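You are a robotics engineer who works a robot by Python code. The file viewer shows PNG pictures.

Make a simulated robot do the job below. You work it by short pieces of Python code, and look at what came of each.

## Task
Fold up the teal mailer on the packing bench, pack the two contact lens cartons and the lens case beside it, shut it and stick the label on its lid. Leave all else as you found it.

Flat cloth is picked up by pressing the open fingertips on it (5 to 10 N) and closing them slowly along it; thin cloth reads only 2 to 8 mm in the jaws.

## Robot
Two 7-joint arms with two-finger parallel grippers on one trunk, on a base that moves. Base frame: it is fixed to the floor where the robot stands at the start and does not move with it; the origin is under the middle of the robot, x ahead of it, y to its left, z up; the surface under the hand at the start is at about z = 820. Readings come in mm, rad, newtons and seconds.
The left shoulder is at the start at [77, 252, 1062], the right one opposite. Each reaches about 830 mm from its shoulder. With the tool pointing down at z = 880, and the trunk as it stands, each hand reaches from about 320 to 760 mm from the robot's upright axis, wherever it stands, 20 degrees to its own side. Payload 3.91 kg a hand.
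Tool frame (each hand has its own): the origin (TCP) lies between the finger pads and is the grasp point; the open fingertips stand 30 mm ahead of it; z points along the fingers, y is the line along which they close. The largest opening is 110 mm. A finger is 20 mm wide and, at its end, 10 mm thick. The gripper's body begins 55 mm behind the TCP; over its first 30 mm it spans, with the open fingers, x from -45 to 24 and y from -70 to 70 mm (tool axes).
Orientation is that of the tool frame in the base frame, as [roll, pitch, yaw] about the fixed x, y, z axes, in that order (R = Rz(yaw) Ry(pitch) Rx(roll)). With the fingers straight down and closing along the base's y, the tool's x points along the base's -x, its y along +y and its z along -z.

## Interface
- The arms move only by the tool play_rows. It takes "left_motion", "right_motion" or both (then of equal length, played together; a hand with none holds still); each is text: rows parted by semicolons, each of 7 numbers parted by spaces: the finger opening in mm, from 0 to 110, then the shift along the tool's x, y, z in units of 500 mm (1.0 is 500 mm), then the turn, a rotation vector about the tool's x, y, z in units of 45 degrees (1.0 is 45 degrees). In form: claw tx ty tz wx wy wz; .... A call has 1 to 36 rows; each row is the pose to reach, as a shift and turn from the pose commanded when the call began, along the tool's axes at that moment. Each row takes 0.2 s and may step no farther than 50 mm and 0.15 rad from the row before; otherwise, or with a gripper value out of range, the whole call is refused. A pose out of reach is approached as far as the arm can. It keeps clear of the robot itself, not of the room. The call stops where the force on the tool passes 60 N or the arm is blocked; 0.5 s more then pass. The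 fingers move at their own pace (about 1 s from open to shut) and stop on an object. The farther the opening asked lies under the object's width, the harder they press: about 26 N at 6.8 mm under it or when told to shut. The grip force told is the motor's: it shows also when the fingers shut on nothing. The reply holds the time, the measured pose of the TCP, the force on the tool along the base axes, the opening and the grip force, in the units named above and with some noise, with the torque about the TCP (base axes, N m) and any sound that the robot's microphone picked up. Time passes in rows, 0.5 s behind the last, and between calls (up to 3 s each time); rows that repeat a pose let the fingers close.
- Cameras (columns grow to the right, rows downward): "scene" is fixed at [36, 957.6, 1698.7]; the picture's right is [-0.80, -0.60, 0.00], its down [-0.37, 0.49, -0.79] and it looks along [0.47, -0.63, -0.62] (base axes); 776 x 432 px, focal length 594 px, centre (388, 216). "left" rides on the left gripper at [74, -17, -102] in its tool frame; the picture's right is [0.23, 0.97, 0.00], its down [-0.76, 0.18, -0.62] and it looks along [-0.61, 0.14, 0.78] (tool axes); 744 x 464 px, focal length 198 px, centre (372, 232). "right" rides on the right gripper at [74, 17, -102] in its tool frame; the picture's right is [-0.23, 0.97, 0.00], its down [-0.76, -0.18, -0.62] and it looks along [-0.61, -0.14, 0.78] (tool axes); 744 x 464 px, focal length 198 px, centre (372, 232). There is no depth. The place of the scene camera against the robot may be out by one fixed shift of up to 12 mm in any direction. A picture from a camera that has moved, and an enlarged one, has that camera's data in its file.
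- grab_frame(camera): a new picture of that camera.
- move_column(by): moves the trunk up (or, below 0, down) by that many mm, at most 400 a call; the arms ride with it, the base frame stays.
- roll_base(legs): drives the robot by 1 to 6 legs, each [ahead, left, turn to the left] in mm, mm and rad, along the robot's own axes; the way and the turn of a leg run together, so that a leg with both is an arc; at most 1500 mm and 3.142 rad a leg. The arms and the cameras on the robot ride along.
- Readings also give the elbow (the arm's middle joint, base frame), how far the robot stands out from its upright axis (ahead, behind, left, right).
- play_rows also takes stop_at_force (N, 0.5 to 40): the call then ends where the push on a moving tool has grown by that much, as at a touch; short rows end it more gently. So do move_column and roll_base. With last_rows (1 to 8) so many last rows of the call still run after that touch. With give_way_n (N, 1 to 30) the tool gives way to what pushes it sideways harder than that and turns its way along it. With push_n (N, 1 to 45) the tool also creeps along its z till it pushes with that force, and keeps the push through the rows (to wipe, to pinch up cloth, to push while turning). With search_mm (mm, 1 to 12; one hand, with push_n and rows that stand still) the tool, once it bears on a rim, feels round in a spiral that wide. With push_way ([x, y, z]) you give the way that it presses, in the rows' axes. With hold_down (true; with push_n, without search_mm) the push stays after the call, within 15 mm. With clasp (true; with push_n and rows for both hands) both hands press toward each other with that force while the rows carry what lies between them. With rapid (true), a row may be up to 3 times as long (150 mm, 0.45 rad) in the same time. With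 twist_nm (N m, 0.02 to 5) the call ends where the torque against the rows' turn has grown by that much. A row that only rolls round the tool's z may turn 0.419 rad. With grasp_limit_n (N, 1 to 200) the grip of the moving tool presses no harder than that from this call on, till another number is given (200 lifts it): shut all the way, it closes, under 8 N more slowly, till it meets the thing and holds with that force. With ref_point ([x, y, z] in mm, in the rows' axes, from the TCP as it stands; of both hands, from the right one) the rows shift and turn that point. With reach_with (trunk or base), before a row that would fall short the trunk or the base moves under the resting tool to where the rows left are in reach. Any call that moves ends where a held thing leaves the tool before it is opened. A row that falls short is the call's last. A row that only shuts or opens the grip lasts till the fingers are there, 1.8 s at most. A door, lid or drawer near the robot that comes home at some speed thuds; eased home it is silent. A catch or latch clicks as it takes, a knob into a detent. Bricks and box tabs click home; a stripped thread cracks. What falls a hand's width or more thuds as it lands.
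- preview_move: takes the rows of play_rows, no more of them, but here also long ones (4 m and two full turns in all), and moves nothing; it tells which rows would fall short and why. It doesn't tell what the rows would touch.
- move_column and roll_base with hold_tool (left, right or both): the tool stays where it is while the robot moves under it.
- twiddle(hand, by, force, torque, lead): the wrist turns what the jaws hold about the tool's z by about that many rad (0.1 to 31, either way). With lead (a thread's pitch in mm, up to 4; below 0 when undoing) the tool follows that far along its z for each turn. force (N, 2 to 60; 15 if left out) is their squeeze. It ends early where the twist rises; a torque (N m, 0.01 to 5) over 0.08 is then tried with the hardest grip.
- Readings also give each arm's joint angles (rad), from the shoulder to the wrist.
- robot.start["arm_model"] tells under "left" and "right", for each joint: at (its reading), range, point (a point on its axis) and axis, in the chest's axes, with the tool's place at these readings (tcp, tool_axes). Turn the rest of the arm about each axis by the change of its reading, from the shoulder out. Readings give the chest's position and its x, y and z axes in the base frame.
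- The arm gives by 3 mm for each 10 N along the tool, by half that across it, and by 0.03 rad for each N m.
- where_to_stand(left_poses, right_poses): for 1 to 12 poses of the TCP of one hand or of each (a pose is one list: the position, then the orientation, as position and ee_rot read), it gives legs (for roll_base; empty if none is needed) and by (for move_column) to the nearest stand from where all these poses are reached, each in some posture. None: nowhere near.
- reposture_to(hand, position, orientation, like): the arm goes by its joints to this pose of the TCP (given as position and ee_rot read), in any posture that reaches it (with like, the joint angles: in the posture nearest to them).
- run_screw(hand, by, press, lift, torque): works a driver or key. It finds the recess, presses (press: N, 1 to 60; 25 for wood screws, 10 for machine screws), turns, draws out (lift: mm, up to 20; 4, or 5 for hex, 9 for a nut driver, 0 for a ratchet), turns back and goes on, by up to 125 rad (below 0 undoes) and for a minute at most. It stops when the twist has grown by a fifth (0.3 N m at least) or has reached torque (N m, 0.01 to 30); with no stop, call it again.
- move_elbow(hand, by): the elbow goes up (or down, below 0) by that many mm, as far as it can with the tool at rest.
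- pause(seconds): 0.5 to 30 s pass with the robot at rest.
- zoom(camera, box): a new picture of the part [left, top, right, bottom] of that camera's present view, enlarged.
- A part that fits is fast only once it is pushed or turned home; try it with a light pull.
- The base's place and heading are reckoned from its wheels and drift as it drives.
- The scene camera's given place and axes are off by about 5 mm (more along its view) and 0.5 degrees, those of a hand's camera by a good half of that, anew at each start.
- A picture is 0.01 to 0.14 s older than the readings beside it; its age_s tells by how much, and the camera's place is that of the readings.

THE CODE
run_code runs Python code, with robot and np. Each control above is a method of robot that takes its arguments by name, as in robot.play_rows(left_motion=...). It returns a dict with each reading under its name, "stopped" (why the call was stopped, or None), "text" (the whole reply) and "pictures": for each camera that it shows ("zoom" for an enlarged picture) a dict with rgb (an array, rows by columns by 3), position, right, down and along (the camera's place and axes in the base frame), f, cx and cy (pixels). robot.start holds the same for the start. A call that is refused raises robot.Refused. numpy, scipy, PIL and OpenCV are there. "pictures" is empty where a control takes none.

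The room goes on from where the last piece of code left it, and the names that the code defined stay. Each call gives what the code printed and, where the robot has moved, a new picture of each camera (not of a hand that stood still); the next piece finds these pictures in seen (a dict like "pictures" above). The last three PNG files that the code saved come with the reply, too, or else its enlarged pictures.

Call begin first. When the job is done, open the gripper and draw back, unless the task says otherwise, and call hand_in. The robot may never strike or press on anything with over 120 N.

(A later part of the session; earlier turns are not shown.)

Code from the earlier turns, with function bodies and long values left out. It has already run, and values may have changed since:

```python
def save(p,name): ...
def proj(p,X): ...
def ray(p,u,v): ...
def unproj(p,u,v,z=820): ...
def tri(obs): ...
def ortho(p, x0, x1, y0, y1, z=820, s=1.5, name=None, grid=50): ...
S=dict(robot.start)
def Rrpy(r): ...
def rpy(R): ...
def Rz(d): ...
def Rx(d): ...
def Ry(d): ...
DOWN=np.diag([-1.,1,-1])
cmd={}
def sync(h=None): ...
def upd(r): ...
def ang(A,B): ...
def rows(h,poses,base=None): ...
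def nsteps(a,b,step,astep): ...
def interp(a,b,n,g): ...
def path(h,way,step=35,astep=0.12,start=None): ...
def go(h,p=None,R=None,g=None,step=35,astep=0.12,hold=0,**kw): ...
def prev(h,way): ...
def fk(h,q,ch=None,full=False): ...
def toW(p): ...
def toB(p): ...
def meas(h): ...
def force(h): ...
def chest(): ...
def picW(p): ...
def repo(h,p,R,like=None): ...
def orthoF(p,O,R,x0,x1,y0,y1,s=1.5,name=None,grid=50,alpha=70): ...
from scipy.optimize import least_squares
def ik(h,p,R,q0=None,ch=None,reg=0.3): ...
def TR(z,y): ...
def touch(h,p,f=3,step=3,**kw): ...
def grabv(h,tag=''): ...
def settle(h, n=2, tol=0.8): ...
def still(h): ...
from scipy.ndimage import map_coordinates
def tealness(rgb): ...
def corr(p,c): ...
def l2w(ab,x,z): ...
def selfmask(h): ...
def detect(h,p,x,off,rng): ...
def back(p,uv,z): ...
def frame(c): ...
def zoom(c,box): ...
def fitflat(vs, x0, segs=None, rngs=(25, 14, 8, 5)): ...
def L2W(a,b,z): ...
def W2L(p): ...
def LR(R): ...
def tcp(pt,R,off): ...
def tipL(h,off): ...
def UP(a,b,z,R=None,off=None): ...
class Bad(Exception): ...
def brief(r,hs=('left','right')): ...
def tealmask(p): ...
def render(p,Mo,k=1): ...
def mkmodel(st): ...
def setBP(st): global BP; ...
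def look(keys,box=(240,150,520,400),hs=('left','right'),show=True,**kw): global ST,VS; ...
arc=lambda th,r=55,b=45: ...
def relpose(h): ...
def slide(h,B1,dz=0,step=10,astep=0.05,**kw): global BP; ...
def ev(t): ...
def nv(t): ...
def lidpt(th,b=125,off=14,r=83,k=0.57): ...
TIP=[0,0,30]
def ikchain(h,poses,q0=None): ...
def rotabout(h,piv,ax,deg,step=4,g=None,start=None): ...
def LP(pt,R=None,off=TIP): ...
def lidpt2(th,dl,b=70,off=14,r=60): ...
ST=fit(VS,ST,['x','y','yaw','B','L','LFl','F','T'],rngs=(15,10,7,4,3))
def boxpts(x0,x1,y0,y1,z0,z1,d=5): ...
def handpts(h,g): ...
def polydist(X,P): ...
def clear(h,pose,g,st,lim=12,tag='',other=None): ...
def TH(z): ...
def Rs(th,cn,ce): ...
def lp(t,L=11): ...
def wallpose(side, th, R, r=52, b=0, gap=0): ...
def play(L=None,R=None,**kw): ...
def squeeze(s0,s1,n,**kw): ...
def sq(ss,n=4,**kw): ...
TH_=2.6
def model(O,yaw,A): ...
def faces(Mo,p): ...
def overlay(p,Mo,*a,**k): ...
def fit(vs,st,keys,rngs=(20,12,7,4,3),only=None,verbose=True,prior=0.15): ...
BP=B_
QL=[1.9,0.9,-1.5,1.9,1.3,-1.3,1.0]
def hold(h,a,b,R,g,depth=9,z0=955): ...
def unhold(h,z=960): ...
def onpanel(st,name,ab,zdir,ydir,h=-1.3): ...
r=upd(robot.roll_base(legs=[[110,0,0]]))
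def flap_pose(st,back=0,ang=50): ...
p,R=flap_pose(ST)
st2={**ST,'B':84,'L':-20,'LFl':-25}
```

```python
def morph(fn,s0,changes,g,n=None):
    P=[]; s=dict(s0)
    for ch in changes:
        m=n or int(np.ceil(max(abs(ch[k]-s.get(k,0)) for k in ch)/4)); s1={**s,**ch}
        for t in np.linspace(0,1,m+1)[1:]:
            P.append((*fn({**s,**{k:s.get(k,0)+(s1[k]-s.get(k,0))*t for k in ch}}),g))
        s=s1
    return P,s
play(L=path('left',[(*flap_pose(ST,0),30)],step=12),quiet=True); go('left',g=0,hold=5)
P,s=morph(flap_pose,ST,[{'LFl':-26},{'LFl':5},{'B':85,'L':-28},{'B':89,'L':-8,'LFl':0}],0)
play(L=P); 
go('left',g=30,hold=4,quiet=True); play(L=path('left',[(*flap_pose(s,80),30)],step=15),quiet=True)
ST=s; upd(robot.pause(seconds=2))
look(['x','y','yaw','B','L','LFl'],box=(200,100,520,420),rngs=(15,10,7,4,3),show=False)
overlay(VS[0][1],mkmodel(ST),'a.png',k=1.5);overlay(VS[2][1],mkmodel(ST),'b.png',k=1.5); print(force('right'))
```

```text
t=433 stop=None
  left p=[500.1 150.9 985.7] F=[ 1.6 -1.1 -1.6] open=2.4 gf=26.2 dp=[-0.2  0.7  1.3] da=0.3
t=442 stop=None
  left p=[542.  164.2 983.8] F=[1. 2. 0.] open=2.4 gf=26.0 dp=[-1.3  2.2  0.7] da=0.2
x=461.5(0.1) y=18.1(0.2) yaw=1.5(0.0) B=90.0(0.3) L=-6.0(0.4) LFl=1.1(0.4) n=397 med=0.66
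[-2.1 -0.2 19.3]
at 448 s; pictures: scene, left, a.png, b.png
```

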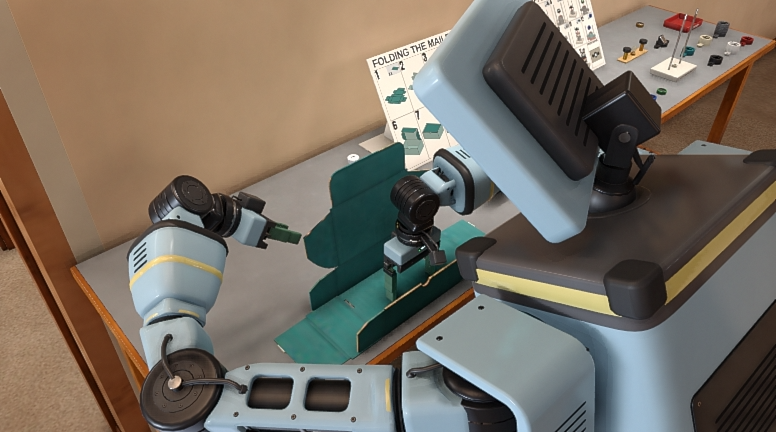

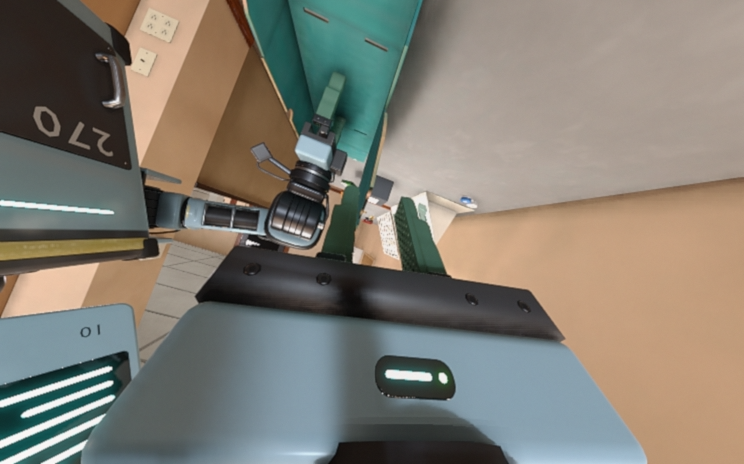

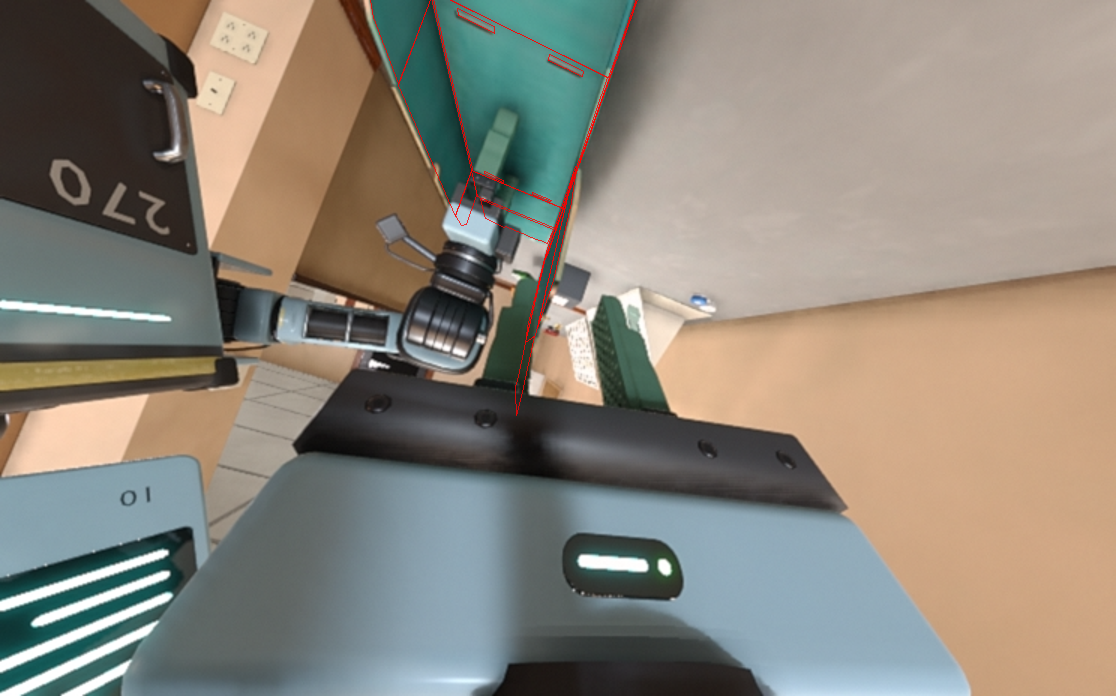

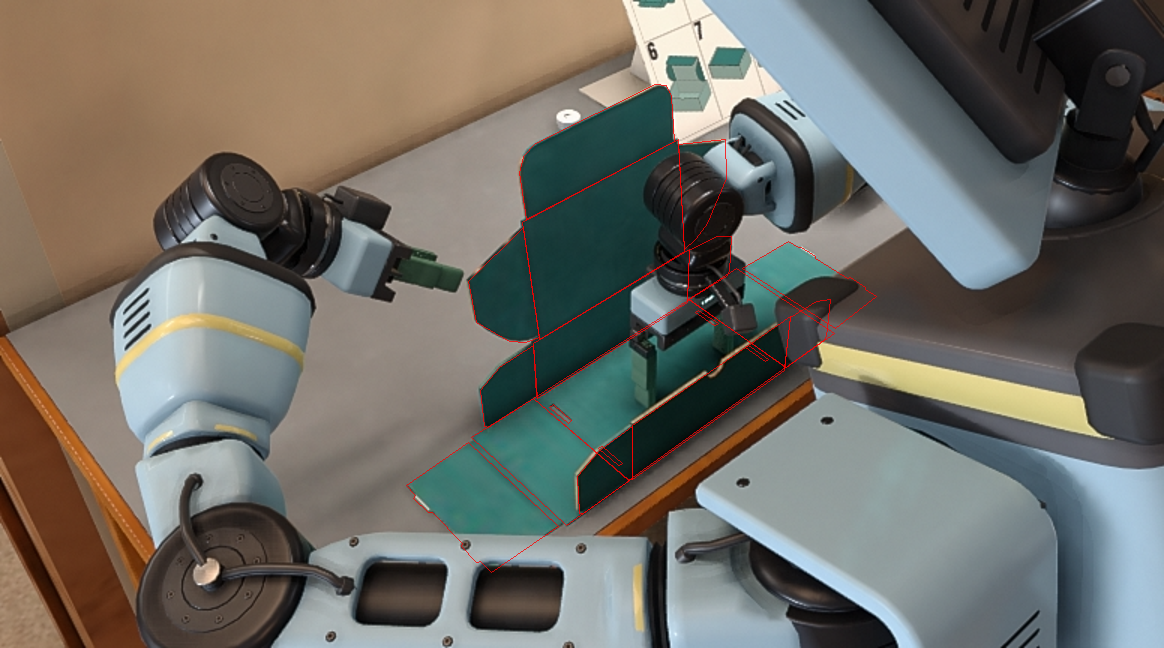

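```python
TIPC=np.array([[x_,y_,30.] for x_ in (-9.5,9.5) for y_ in (-9,9)])
def earpose(s,sb,phi,psi,gap=0,rho=46,zc=858,el=35):
    # s: -1 front, +1 back; sb: +1 left, -1 right
    f=np.radians(phi); d=np.array([-s*np.sin(f),sb*np.cos(f),0]); m=np.array([s*np.cos(f),sb*np.sin(f),0])
    c=np.array([69.5*s,104.7*sb,zc])+rho*d+(1.6+gap)*m
    ps=np.radians(psi); e=np.radians(el); Rl=TH((s*np.sin(ps)*np.cos(e),-sb*np.cos(ps)*np.cos(e),-np.sin(e)))
    k=min(((TIPC-TIP)@Rl.T)@m)
    return LP(c-k*m,LR(Rl))
def psi_of(s,phi): return np.interp(phi,[0,60,90,125],[-15,0,12,25] if s>0 else [-15,-5,3,10])
def earway(s,sb,a0,a1,**k): 
    return [earpose(s,sb,t,psi_of(s,t),**k) for t in np.linspace(a0,a1,int(np.ceil(abs(a1-a0)/7))+1)]
for s,nm in ((-1,'FEl'),(1,'BEl')):
    for t in (0,30,60,90,122):
        st={**ST,nm:t}
        if s>0: st['FEl']=88
        clear('left',earpose(s,1,t,psi_of(s,t)),0,st,lim=15,tag='%s %d'%(nm,t),other=(*meas('right'),100))
    ikchain('left',[earpose(s,1,t,psi_of(s,t)) for t in (0,60,122)],q0=QL)
```

```text
FEl 0 tip-FEl 2; finger-FEl 8
FEl 30 tip-FEl 2
FEl 60 tip-FEl 2
FEl 90 tip-FEl 2
FEl 122 tip-FEl 2; body-BEl 12
[1.49, 1.26, -1.55, 2.27, 1.59, -0.4, -0.57] err 0.0 elbow [ 160.1  583.  1077. ] wrist [325.4 339.5 984.2]
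[1.47, 1.1, -1.4, 2.02, 1.96, -0.64, -0.97] err 0.0 elbow [ 202.6  557.5 1052.5] wrist [402.9 332.9 984.2]
[1.51, 0.88, -1.38, 1.82, 2.06, -0.86, -1.15] err 0.0 elbow [ 256.2  512.4 1032. ] wrist [459.  284.8 984.2]
BEl 0 tip-BEl 2; finger-BEl 7
BEl 30 tip-BEl 2
BEl 60 tip-BEl 2
BEl 90 tip-BEl 2
BEl 122 tip-FEl 11; tip-BEl 2; finger-FEl 7
[1.45, 0.65, -1.03, 1.22, 2.04, -1.39, -1.46] err 0.0 elbow [ 292.9  454.9 1002.4] wrist [581.  346.  984.3]
[1.29, 0.86, -1.03, 1.68, 1.94, -1.0, -1.11] err 0.0 elbow [234.7 511.2 997. ] wrist [488.5 336.1 984.2]
[1.09, 0.82, -0.92, 2.02, 1.21, -0.77, -0.26] err 0.0 elbow [208.5 502.6 957.6] wrist [408.2 268.9 984.2]
at 448 s; pictures: none, as the robot has not moved
```

```python
def psi_of(s,phi): return np.interp(phi,[0,60,90,125],[-15,0,10,18] if s>0 else [-15,-5,3,10])
def up(ps,v): return (ps[0]+Rz(BP[2])@np.array(v,float),ps[1])
p0=earpose(-1,1,0,-15,gap=12)
play(L=path('left',[(*up(p0,[60,100,130]),0),up(p0,[0,40,80]),p0],step=25),quiet=True); settle('left')
r=play(L=path('left',earway(-1,1,0,116),step=8,astep=0.08)); 
ST['FEl']=114
look(['x','y','yaw'],box=(200,100,520,420),rngs=(7,4,3),show=False)
overlay(VS[1][1],mkmodel(ST),'a.png',k=1.5)
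r=play(L=path('left',earway(-1,1,116,70)+[up(earpose(-1,1,70,0),[0,40,30])],step=12,astep=0.1)); 
ST['FEl']=82
look(['x','y','yaw'],box=(200,100,520,420),rngs=(7,4,3),show=False)
overlay(VS[0][1],mkmodel(ST),'b.png',k=1.5);overlay(VS[1][1],mkmodel(ST),'c.png',k=1.5)
```

```text
t=456 stop=stopped in row 14 (right hand): the force on the tool passed its limit at 94 N (the readings are from after the stop); the commanded pose is now the measured one
  left p=[427.7 178.7 877.3] F=[-0.6 -0.2  0.9] open=0.2 gf=18.3 dp=[0. 0. 0.] da=0.0
Traceback (most recent call last):
  File "code58", line 6, in <module>
    r=play(L=path('left',earway(-1,1,0,116),step=8,astep=0.08));
  File "code45", line 5, in play
    r=_play1(L=L,R=R,**kw)
  File "code24", line 14, in play
    if not (r['stopped'] and 'as was asked' in r['stopped'] and 'out of reach' not in r['text']): raise Bad(r['stopped'] or 'short')
                                                                                                  ^^^^^^^^^^^^^^^^^^^^^^^^^^^^^^^^^^
Bad: stopped in row 14 (right hand): the force on the tool passed its limit at 94 N (the readings are from after the stop); the commanded pose is now the measured one
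at 456 s; hardest force stop 94 N; pictures: scene, right, left
```

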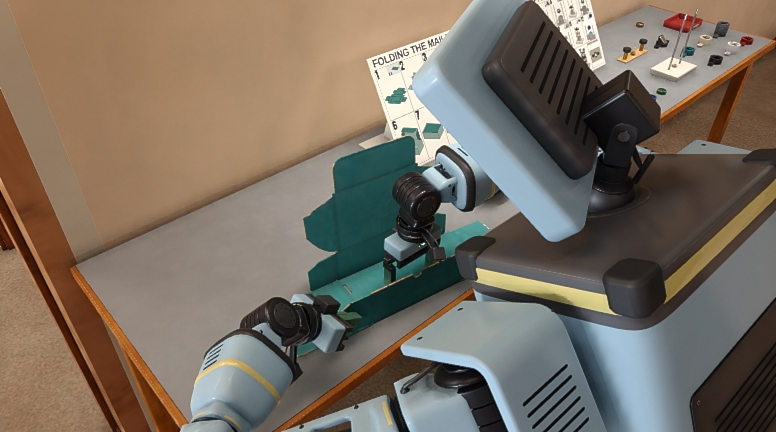

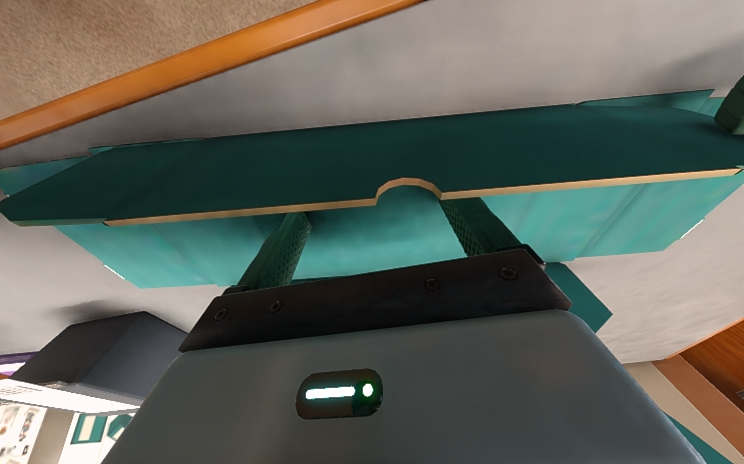

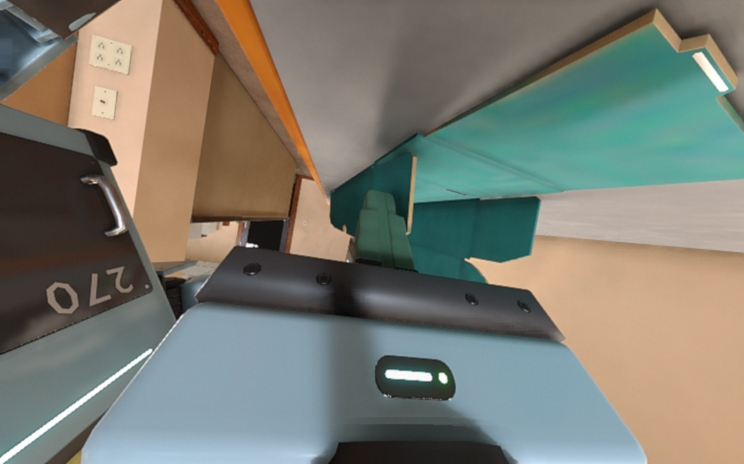

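```python
for k in S:
    if k not in ('arm_model','pictures','text'): print(k,S[k])
print(W2L(meas('right')[0]),force('right'),chest()[0]); print(np.round(meas('right')[1],3))
ST.update(x=472,y=12,yaw=-9,FEl=20)
look(['x','y','yaw','B','L','F','FEl'],box=(200,100,520,420),rngs=(25,15,10,7,4,3),show=True)
```

```text
stopped stopped in row 14 (right hand): the force on the tool passed its limit at 94 N (the readings are from after the stop); the commanded pose is now the measured one
time 455.9
left_position [520.2, 420.1, 877.3]
left_ee_rot [-3.138, 0.947, 1.44]
left_force [-0.6, -0.1, 0.9]
left_ft_torque [-0.01, 0.01, -0.01]
left_opening 0.2
left_finger_force 18.3
left_joint angles [1.377, 1.065, -1.267, 1.977, 1.943, -0.749, -0.997]
left_elbow [375.2, 832.2, 1036.6]
right_position [513.6, 227.9, 853.6]
right_ee_rot [3.121, 0.017, 2.947]
right_force [-0.6, 0.1, 0.2]
right_ft_torque [0.02, 0.05, 0.03]
right_opening 99.8
right_finger_force 0.2
right_joint angles [1.829, 0.326, -1.623, 1.689, 1.358, -1.456, 1.374]
right_elbow [364.9, -45.9, 1076.3]
trunk travel left (down, up) [-407.0, 107.0]
robot x, y, heading [59.3, 353.2, -0.197]
stands out [515.0, 288.0, 602.0, 390.0]
chest position [101.8, 345.3, 1151.5]
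chest axes [[0.8801, -0.178, -0.4401], [0.1983, 0.9801, 0.0], [0.4314, -0.0873, 0.8979]]
left hand out of reach, approached as far as the arm can row 6 (row 6: joint 4 at its end (1 is at the shoulder); short by 4.0 mm and 0.017 rad)
left joints allow a turn about the tool's z of [2.094, -4.712]
right joints allow a turn about the tool's z of [1.92, -4.363]
left_mean force [0.02, -0.02, 0.12]
right_mean force [-1.72, -0.2, 20.41]
stopped in row 6 (right hand) the force on the tool changed by as much as was asked; the commanded pose now lies on the row's line, as far along as the tool got
stopped in row 6 (left hand) the force on the tool changed by as much as was asked; the commanded pose now lies on the row's line, as far along as the tool got
stopped in row 9 (left hand) the force on the tool changed by as much as was asked; the commanded pose now lies on the row's line, as far along as the tool got
stopped in row 8 (left hand) the force on the tool changed by as much as was asked; the commanded pose now lies on the row's line, as far along as the tool got
stopped in row 8 (right hand) the force on the tool changed by as much as was asked; the commanded pose now lies on the row's line, as far along as the tool got
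stops so far 2, the hardest at 94 N
stopped in row 30 (left hand) the force on the tool passed its limit at 61 N (the readings are from after the stop); the commanded pose is now the measured one
stopped in row 9 (right hand) the force on the tool changed by as much as was asked; the commanded pose now lies on the row's line, as far along as the tool got
stopped in row 12 (left hand) the force on the tool changed by as much as was asked; the commanded pose now lies on the row's line, as far along as the tool got
stopped in row 18 (left hand) the force on the tool changed by as much as was asked; the commanded pose now lies on the row's line, as far along as the tool got
stopped in row 14 (right hand) the force on the tool passed its limit at 94 N (the readings are from after the stop); the commanded pose is now the measured one
[ -2.8 -29.  853.6] [-0.6 -0.   0.2] [  32.5   22.3 1151.5]
[[-1. -0.  0.]
 [-0.  1.  0.]
 [-0.  0. -1.]]
x=480.0(0.1) y=2.0(0.2) yaw=-8.6(0.1) B=87.9(0.4) L=-3.1(0.6) F=98.7(0.4) FEl=-3.0(0.8) n=552 med=0.75
at 457 s; pictures: scene, a.png, b.png, c.png
```

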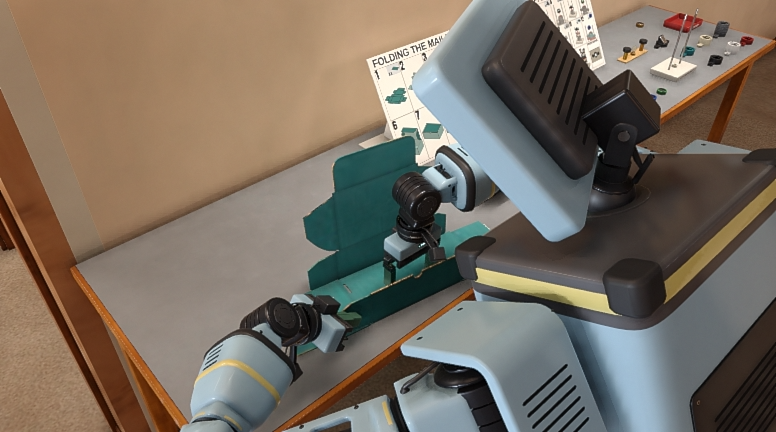

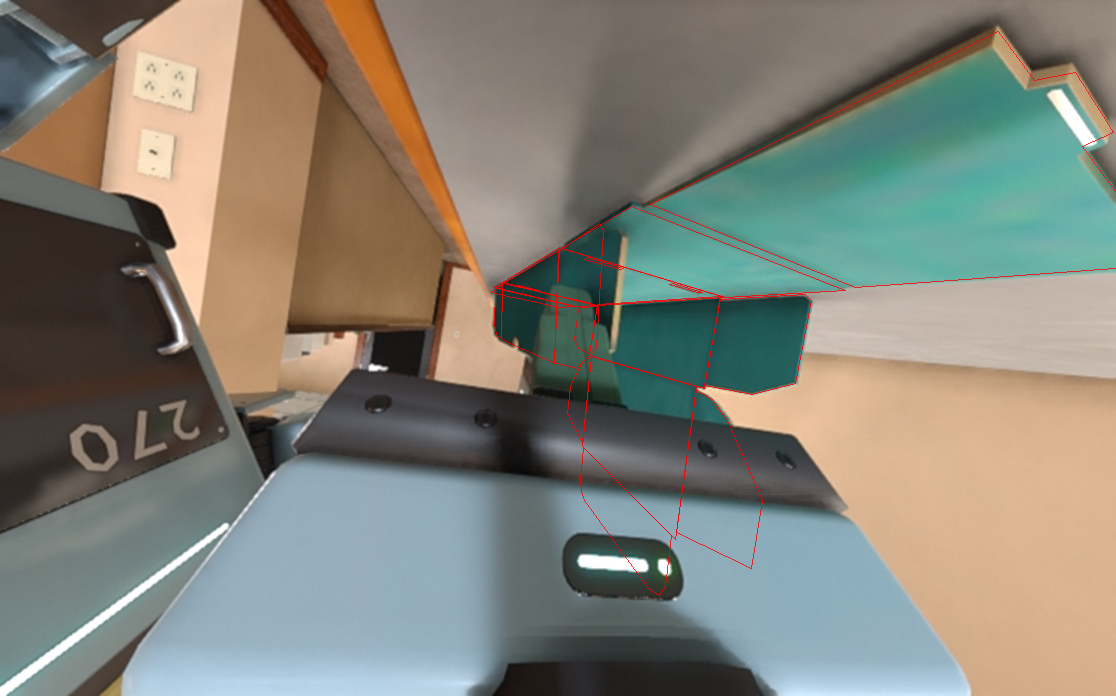

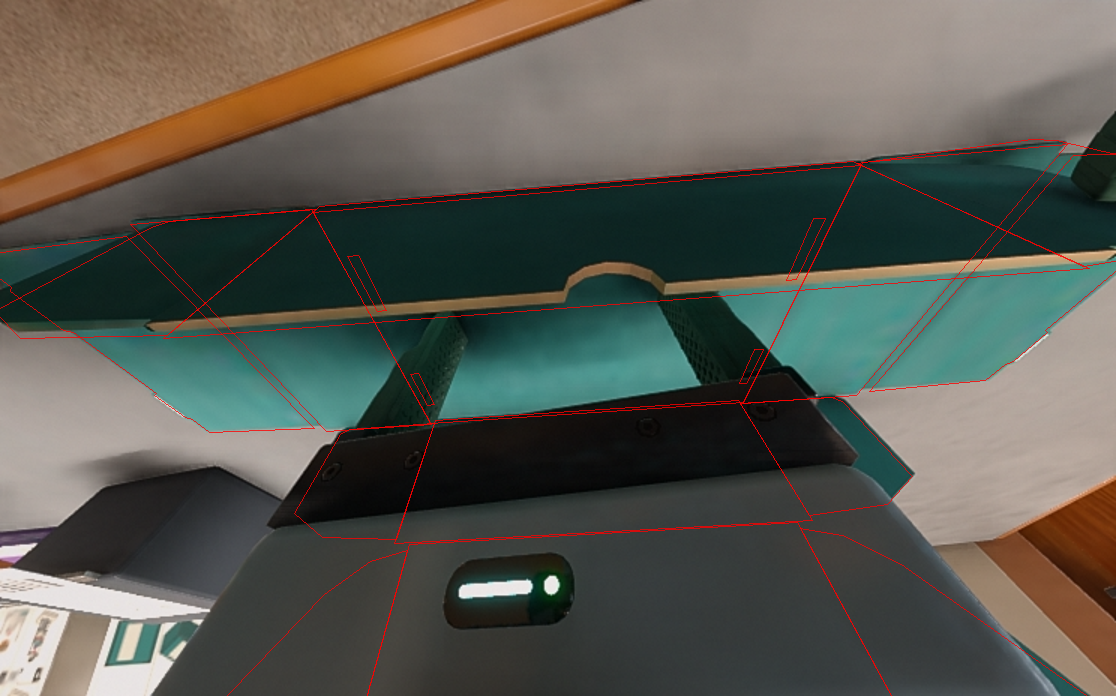

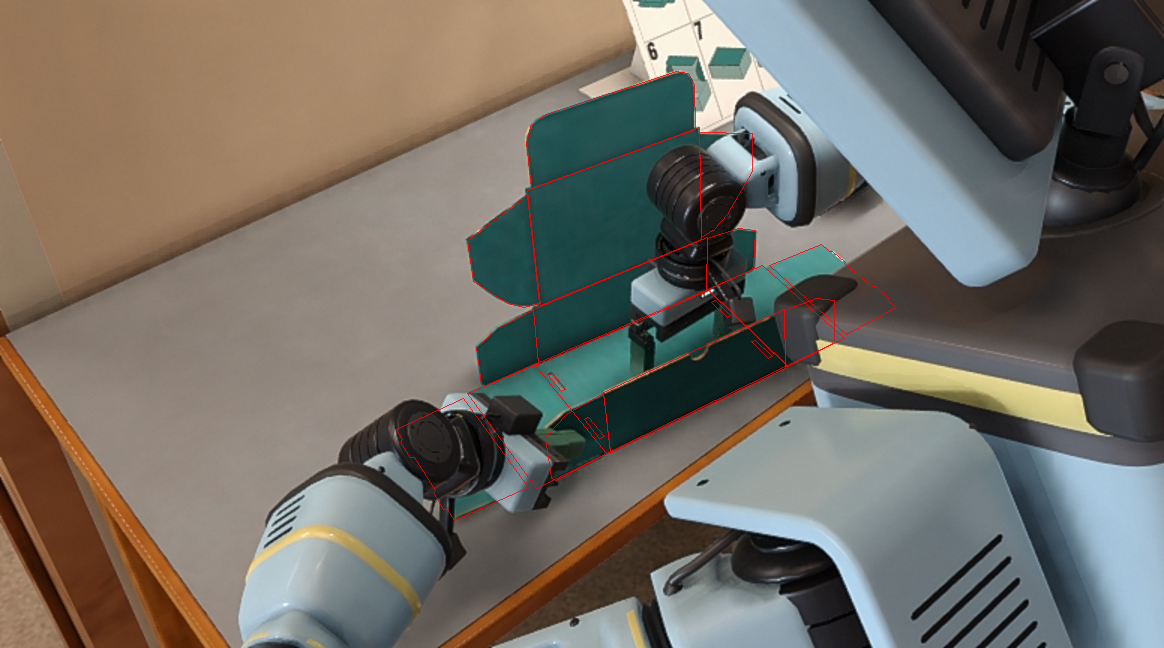

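```python
for k in list(S):
    if k.startswith('stopped in') or 'out of reach' in k: del S[k]
sync()
go('left',cmd['left'][0]+[-25,10,5],step=6,quiet=True); go('left',cmd['left'][0]+[-10,40,100],step=15,quiet=True)
unhold('right')
ST.update(F=92,FEl=3)
go('left',L2W(-70,170,975),LR(Rz(-90)@DOWN),36,quiet=True)
look(['x','y','yaw','B','L','F','FEl'],box=(200,100,520,420),rngs=(10,7,4,3),show=True)
```

```text
x=479.5(0.1) y=2.5(0.1) yaw=-8.8(0.0) B=88.8(0.3) L=-4.8(0.5) F=89.5(0.6) FEl=0.0(0.4) n=470 med=0.63
at 466 s; pictures: scene, right, left, a.png, b.png, c.png
```

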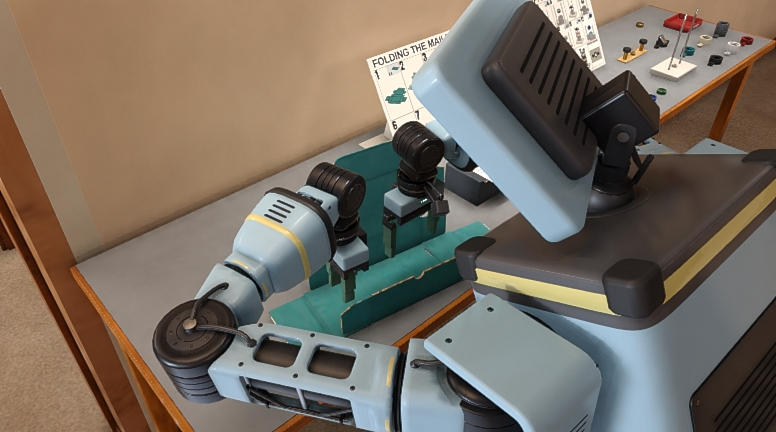

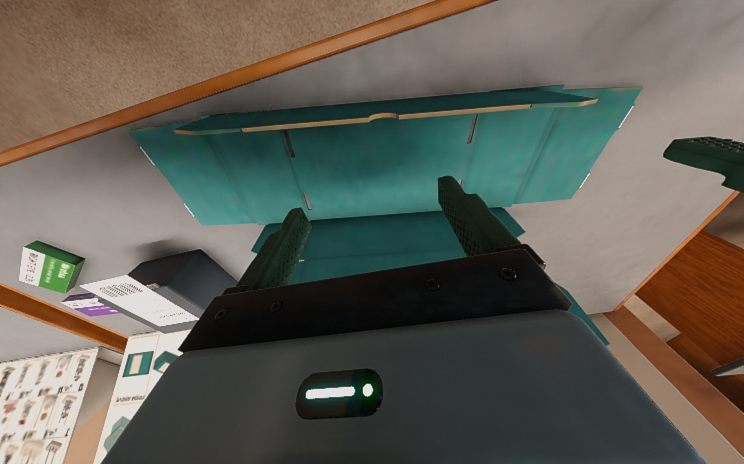

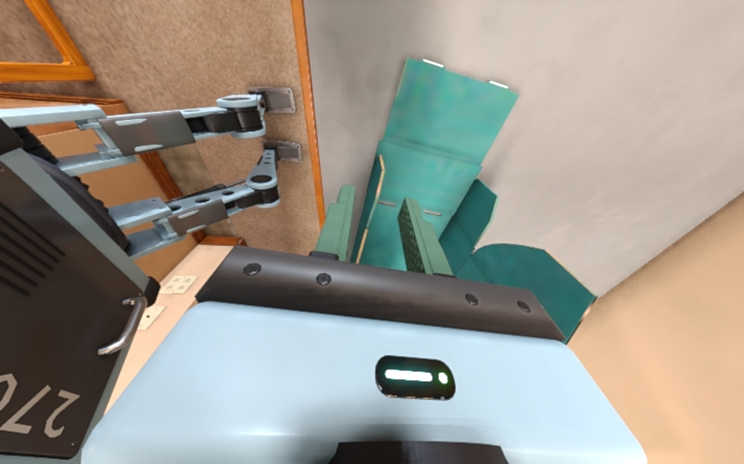

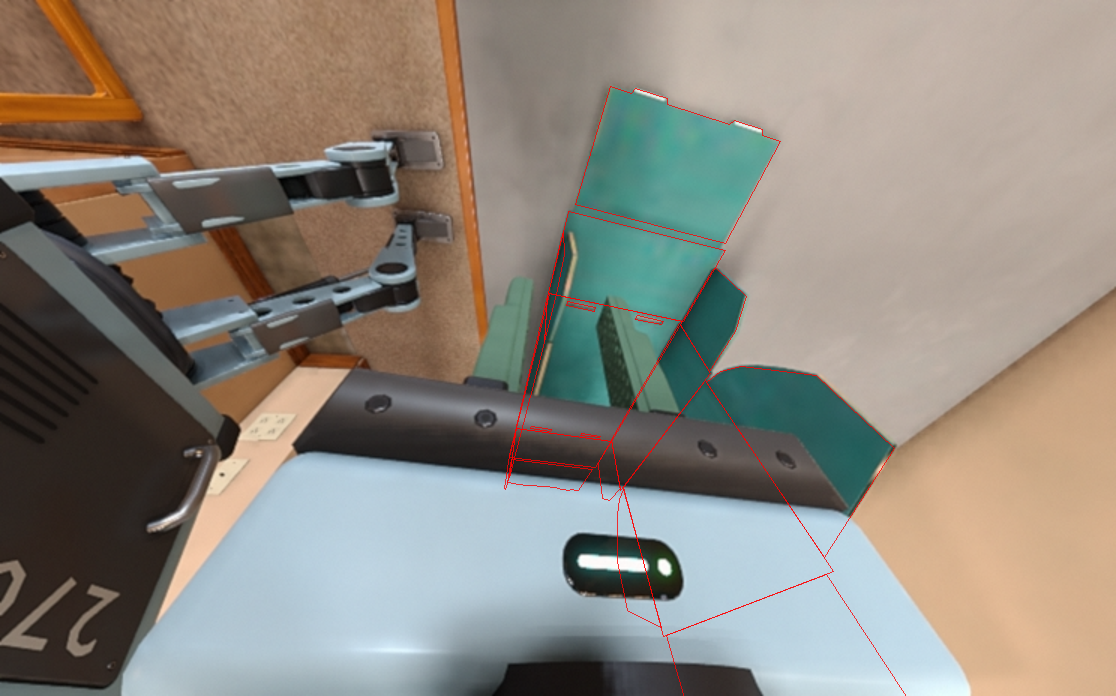

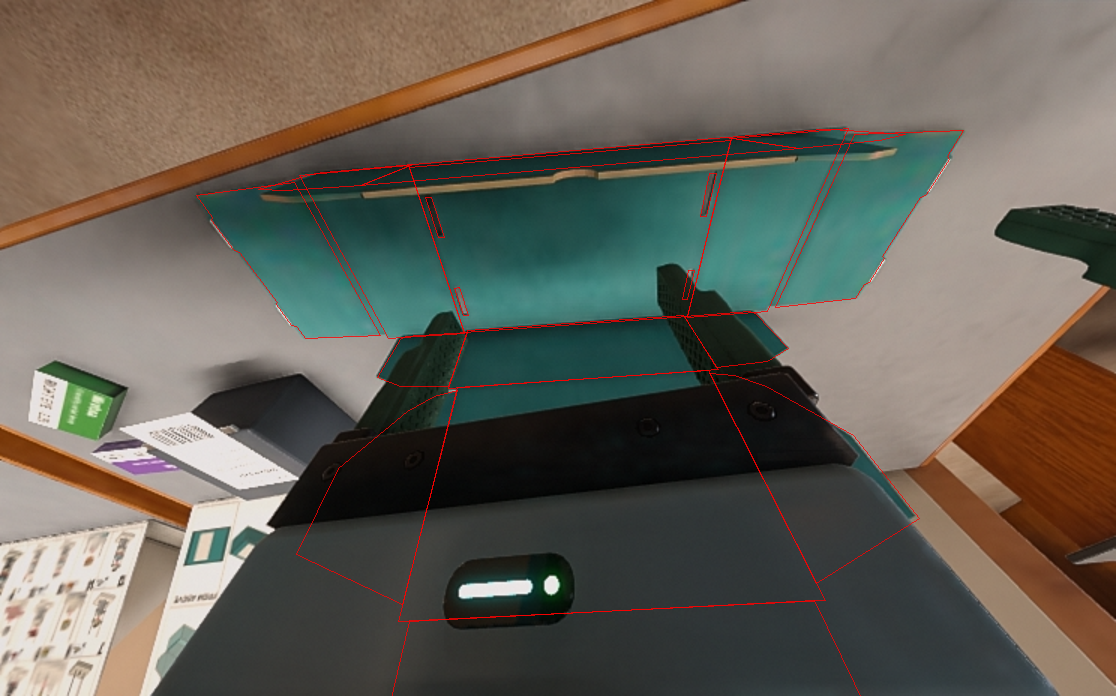

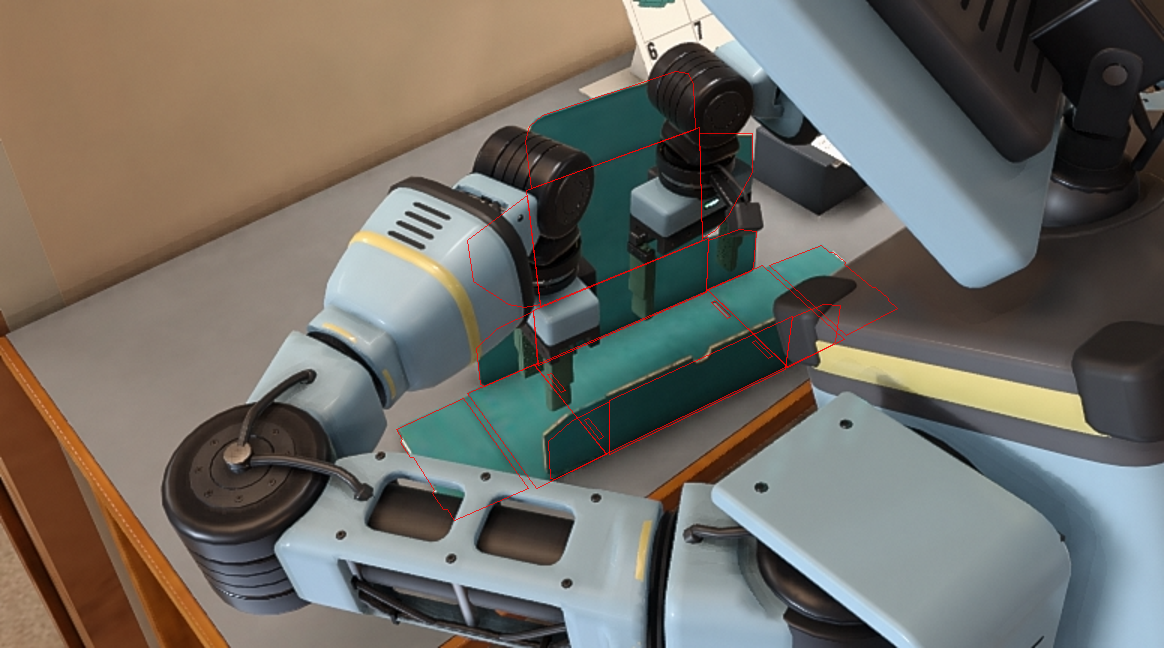

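```python
def free_edges(n):
    if n=='F': return [1]
    if n[:2] in('FE','BE'): return [2,3,4]
    if n[:2]=='LF': return [0,1,2,3,4]
    if n=='T': return list(range(7))
    if n in('Sl','Sr'): return [0,2]
    if n in('Il','Ir'): return list(range(11))
    return []
def visible(p,X,Mo,skip):
    o=p['position']; vis=np.ones(len(X),bool)
    for n,P in Mo.items():
        if isinstance(P,tuple) or n.startswith('slot') or n==skip: continue
        nn=Mo['T'+n+'_'][0][:,2]; d=X-o
        with np.errstate(all='ignore'): t=((P[0]-o)@nn)/(d@nn)
        ok=(t>0)&(t<1-4/np.linalg.norm(d,axis=1))
        if ok.any(): 
            Y=o+d[ok]*t[ok,None]; hit=polydist(Y,P)<0.5; vis[np.where(ok)[0][hit]]=False
    return vis
def midplanes(Mo): return {n:(P if isinstance(P,tuple) else P-TH_/2*Mo['T'+n+'_'][0][:,2]) for n,P in Mo.items()}
def fit(vs,st,keys,rngs=(20,12,7,4,3),only=None,verbose=True,prior=0.15):
    st=dict(st); Ts=[tealness(p['rgb']) for h,p in vs]
    for rng in rngs:
        Mo0=mkmodel(st); Mm=midplanes(Mo0); obs=[]
        for vi,(h,p) in enumerate(vs):
            Mo=faces(Mo0,p)
            M=render(p,Mo); T=Ts[vi]; H,W=M.shape; sm=selfmask(h) if p['f']<200 else None; rgb=np.asarray(p['rgb'],float)
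            for n,P in Mo.items():
                if isinstance(P,tuple) or n.startswith('slot') or (only and n not in only): continue
                for i in range(len(P)):
                    A,B=P[i],P[(i+1)%len(P)]; L=np.linalg.norm(B-A)
                    if L<12: continue
                    (ua,ub),zz=proj(p,[A,B])
                    if zz.min()<5: continue
                    d=(ub-ua)/(np.linalg.norm(ub-ua)+1e-9); nn=np.array([-d[1],d[0]])
                    tt=np.linspace(4/L,1-4/L,int(L/7)+1); Am,Bm=Mm[n][i],Mm[n][(i+1)%len(P)]
                    fe=i in free_edges(n); vis=visible(p,Am+np.outer(tt,Bm-Am),Mm,n) if fe else None
                    for ti,t in enumerate(tt):
                        u,z=proj(p,A+(B-A)*t); sc_=p['f']/z; rp=max(2.5,rng*sc_)
                        if not(rp+9<u[0]<W-rp-9 and rp+9<u[1]<H-rp-9): continue
                        e=max(2.2,min(3*sc_,rp)); i1=M[int(u[1]+e*nn[1]),int(u[0]+e*nn[0])]; i2=M[int(u[1]-e*nn[1]),int(u[0]-e*nn[0])]
                        if i1==i2:
                            if not(fe and vis[ti]): continue
                            u,z=proj(p,Am+(Bm-Am)*t); r2=rp+min(4,1.5*sc_); q=u+np.linspace(-r2,r2,61)[:,None]*nn
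                            if q.min()<1 or q[:,0].max()>W-1 or q[:,1].max()>H-1: continue
                            if sm is not None and sm[q[:,1].astype(int),q[:,0].astype(int)].any(): continue
                            v=map_coordinates(T,[q[:,1]-.5,q[:,0]-.5],order=1); lo=min(v[:4].mean(),v[-4:].mean())
                            if lo<0.35 or v.min()>min(0.25,lo-0.25): continue
                            thr=(lo+v.min())/2; w=np.maximum(0,thr-v); j=np.argmin(v); 
                            if (w>0).sum()*2*r2/60>max(4,5*sc_) or rgb[int(q[j,1]),int(q[j,0])].sum()<170: continue
                            obs.append((vi,n,i,t,(q*w[:,None]).sum(0)/w.sum(),nn,sc_,1)); continue
                        no=nn if i2 else -nn; ts=np.linspace(-rp,rp,41); q=u+ts[:,None]*no
                        if sm is not None and sm[q[:,1].astype(int),q[:,0].astype(int)].any(): continue
                        v=map_coordinates(T,[q[:,1]-.5,q[:,0]-.5],order=1)
                        if v[:4].mean()<0.3 or v[-4:].mean()>0.03 or rgb[int(q[-1,1]),int(q[-1,0])].sum()<150: continue
                        thr=min(0.25,(v[:4].mean()+v[-4:].mean())/2); j=np.argmax(v<thr); w=(v[j-1]-thr)/(v[j-1]-v[j]+1e-9)
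                        obs.append((vi,n,i,t,q[j-1]+(q[j]-q[j-1])*w,no,sc_,0))
        x0=np.array([st.get(k,0) for k in keys],float)
        def res(xx):
            s=dict(st); s.update(zip(keys,xx)); Mo0=mkmodel(s); Mm=midplanes(Mo0); o=np.zeros(len(obs))
            for vi,(h,p) in enumerate(vs):
                ii=[k for k,ob in enumerate(obs) if ob[0]==vi]
                if not ii: continue
                MM=(faces(Mo0,p),Mm); X=[]
                for k in ii:
                    ob=obs[k]; P=MM[ob[7]][ob[1]]; X.append(P[ob[2]]*(1-ob[3])+P[(ob[2]+1)%len(P)]*ob[3])
                u,z=proj(p,np.array(X)); o[ii]=((u-np.array([obs[k][4] for k in ii]))*np.array([obs[k][5] for k in ii])).sum(1)/np.array([obs[k][6] for k in ii])
            return np.r_[o,(xx-x0)*prior]
        s=least_squares(res,x0,loss='cauchy',f_scale=max(1,rng/4)); st.update(zip(keys,map(float,s.x)))
    if verbose:
        cov=np.sqrt(np.diag(np.linalg.inv(s.jac.T@s.jac+1e-9*np.eye(len(keys)))))
        print(' '.join('%s=%.1f(%.1f)'%(k,st[k],c) for k,c in zip(keys,cov)),'n=%d ridge=%d med=%.2f'%(len(obs),sum(o[7] for o in obs),np.median(np.abs(s.fun[:len(obs)]))))
    return st
ST=fit(VS,ST,['x','y','yaw','B','L','F','FEl','FEr'],rngs=(10,7,4,3)); setBP(ST)
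def ear_pinch(nm,rho=42,back=0,tilt=0,r=58,flip=False):
    s=-1 if nm[0]=='F' else 1; sb=1 if nm[-1]=='l' else -1
    z=np.array([-s*np.cos(np.radians(tilt)),-sb*np.sin(np.radians(tilt)),0])
    def fn(st):
        ab=np.array([s*(69.5+r),sb*(104.7+rho)])-z[:2]*back
        p,R=onpanel(st,nm,ab,z,(0,0,1)); Q=mkmodel(st)['T'+nm+'_'][0]
        if ((Q.T@R[:,0])[1]*sb<0)!=flip: p,R=onpanel(st,nm,ab,z,(0,0,-1))
        return p,R
    return fn
for flip in (False,True):
    fn=ear_pinch('FEl',flip=flip)
    for t in (0,60,90,122): clear('left',fn({**ST,'FEl':t}),3,{**ST,'FEl':t},lim=20,tag='%s %d'%(flip,t),other=(L2W(-10,-65,853),LR(Rz(90)@DOWN),70))
    ikchain('left',[fn({**ST,'FEl':t}) for t in (0,60,122)])
```

```text
x=479.5(0.1) y=2.5(0.1) yaw=-8.8(0.0) B=88.9(0.3) L=-4.9(0.5) F=92.1(0.2) FEl=0.7(0.4) FEr=-0.0(0.4) n=529 ridge=70 med=0.61
False 0 tip-FEl 0; finger-FEl 0
False 60 tip-FEl 0; finger-FEl 0; cam-LFl 19
False 90 tip-FEl 0; finger-FEl 0; cam-L 5; cam-LFl 0
False 122 tip-FEl 0; finger-F 17; finger-FEl 0; cam-L 1
[1.79, 0.63, -1.52, 1.93, 1.4, -1.57, -0.43] err 0.0 elbow [ 330.4  444.5 1079.1] wrist [ 441.6  156.8 1069.6]
[1.84, 0.52, -1.56, 1.76, 1.43, -1.54, -1.52] err 0.0 elbow [ 349.4  412.2 1087.6] wrist [ 474.5  130.8 1068.3]
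[2.05, 0.38, -1.83, 1.72, 1.59, -1.34, -2.52] err 0.0 elbow [ 370.3  371.1 1143.8] wrist [ 467.4   88.1 1068.3]
True 0 tip-FEl 0; finger-FEl 0
True 60 tip-FEl 0; finger-FEl 0
True 90 tip-FEl 0; finger-FEl 0
True 122 tip-FEl 0; finger-F 17; finger-FEl 0
[1.55, 0.58, -1.22, 1.93, 1.25, -1.79, 2.66] err 0.0 elbow [ 315.5  433.9 1018.6] wrist [ 441.6  156.9 1069.6]
[1.65, 0.49, -1.31, 1.76, 1.29, -1.72, 1.58] err 0.0 elbow [ 338.5  406.1 1038.2] wrist [ 474.6  130.8 1068.3]
[1.72, 0.4, -1.41, 1.72, 1.32, -1.67, 0.58] err 0.0 elbow [ 355.2  375.  1051.4] wrist [ 467.5   88.1 1068.3]
at 466 s; pictures: none, as the robot has not moved
```

```python
go('right',L2W(-40,-65,960),LR(Rz(45)@DOWN),70,quiet=True)
hold('right',-12,-65,LR(Rz(90)@DOWN),70,depth=6)
fn=ear_pinch('FEl',flip=True); fb=ear_pinch('FEl',flip=True,back=62)
play(L=path('left',[(L2W(-70,175,975),LR(DOWN),30),(L2W(-70,175,960),fb(ST)[1],30),(*fb(ST),30)],astep=0.14),quiet=True); settle('left')
play(L=path('left',[(*fn(ST),30)],step=12),quiet=True); settle('left'); go('left',g=0,hold=5)
P,s=morph(fn,ST,[{'F':67},{'F':89.5},{'FEl':40}],0)
r=play(L=P,stop_at_force=10); print(force('right')); assert not r['stopped']
ST=s
look(['x','y','yaw','F','FEl'],box=(200,100,520,420),rngs=(7,4,3),show=True)
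```

```text
t=473 stop=None
  right p=[458.3 -60.1 852.4] F=[-2.1 -3.5 15.3] open=69.5 gf=0.0 dp=[ 0.6 -0.2  5.8] da=0.3
t=485 stop=None
  left p=[435.9 158.3 880.2] F=[ 1.2 -0.1 -1. ] open=2.1 gf=26.1 dp=[0.5 0.5 0.5] da=0.7
t=490 stop=None
  left p=[456.5 145.3 879.8] F=[-0.1  2.1  2.3] open=2.1 gf=25.4 dp=[-1.1  0.7 -0.1] da=0.2
[-1.9 -3.4 14.7]
x=479.8(0.2) y=1.5(0.3) yaw=-8.7(0.1) F=91.0(0.3) FEl=39.4(7.1) n=172 ridge=21 med=0.41
at 491 s; pictures: scene, right, left, a.png, b.png, c.png
```

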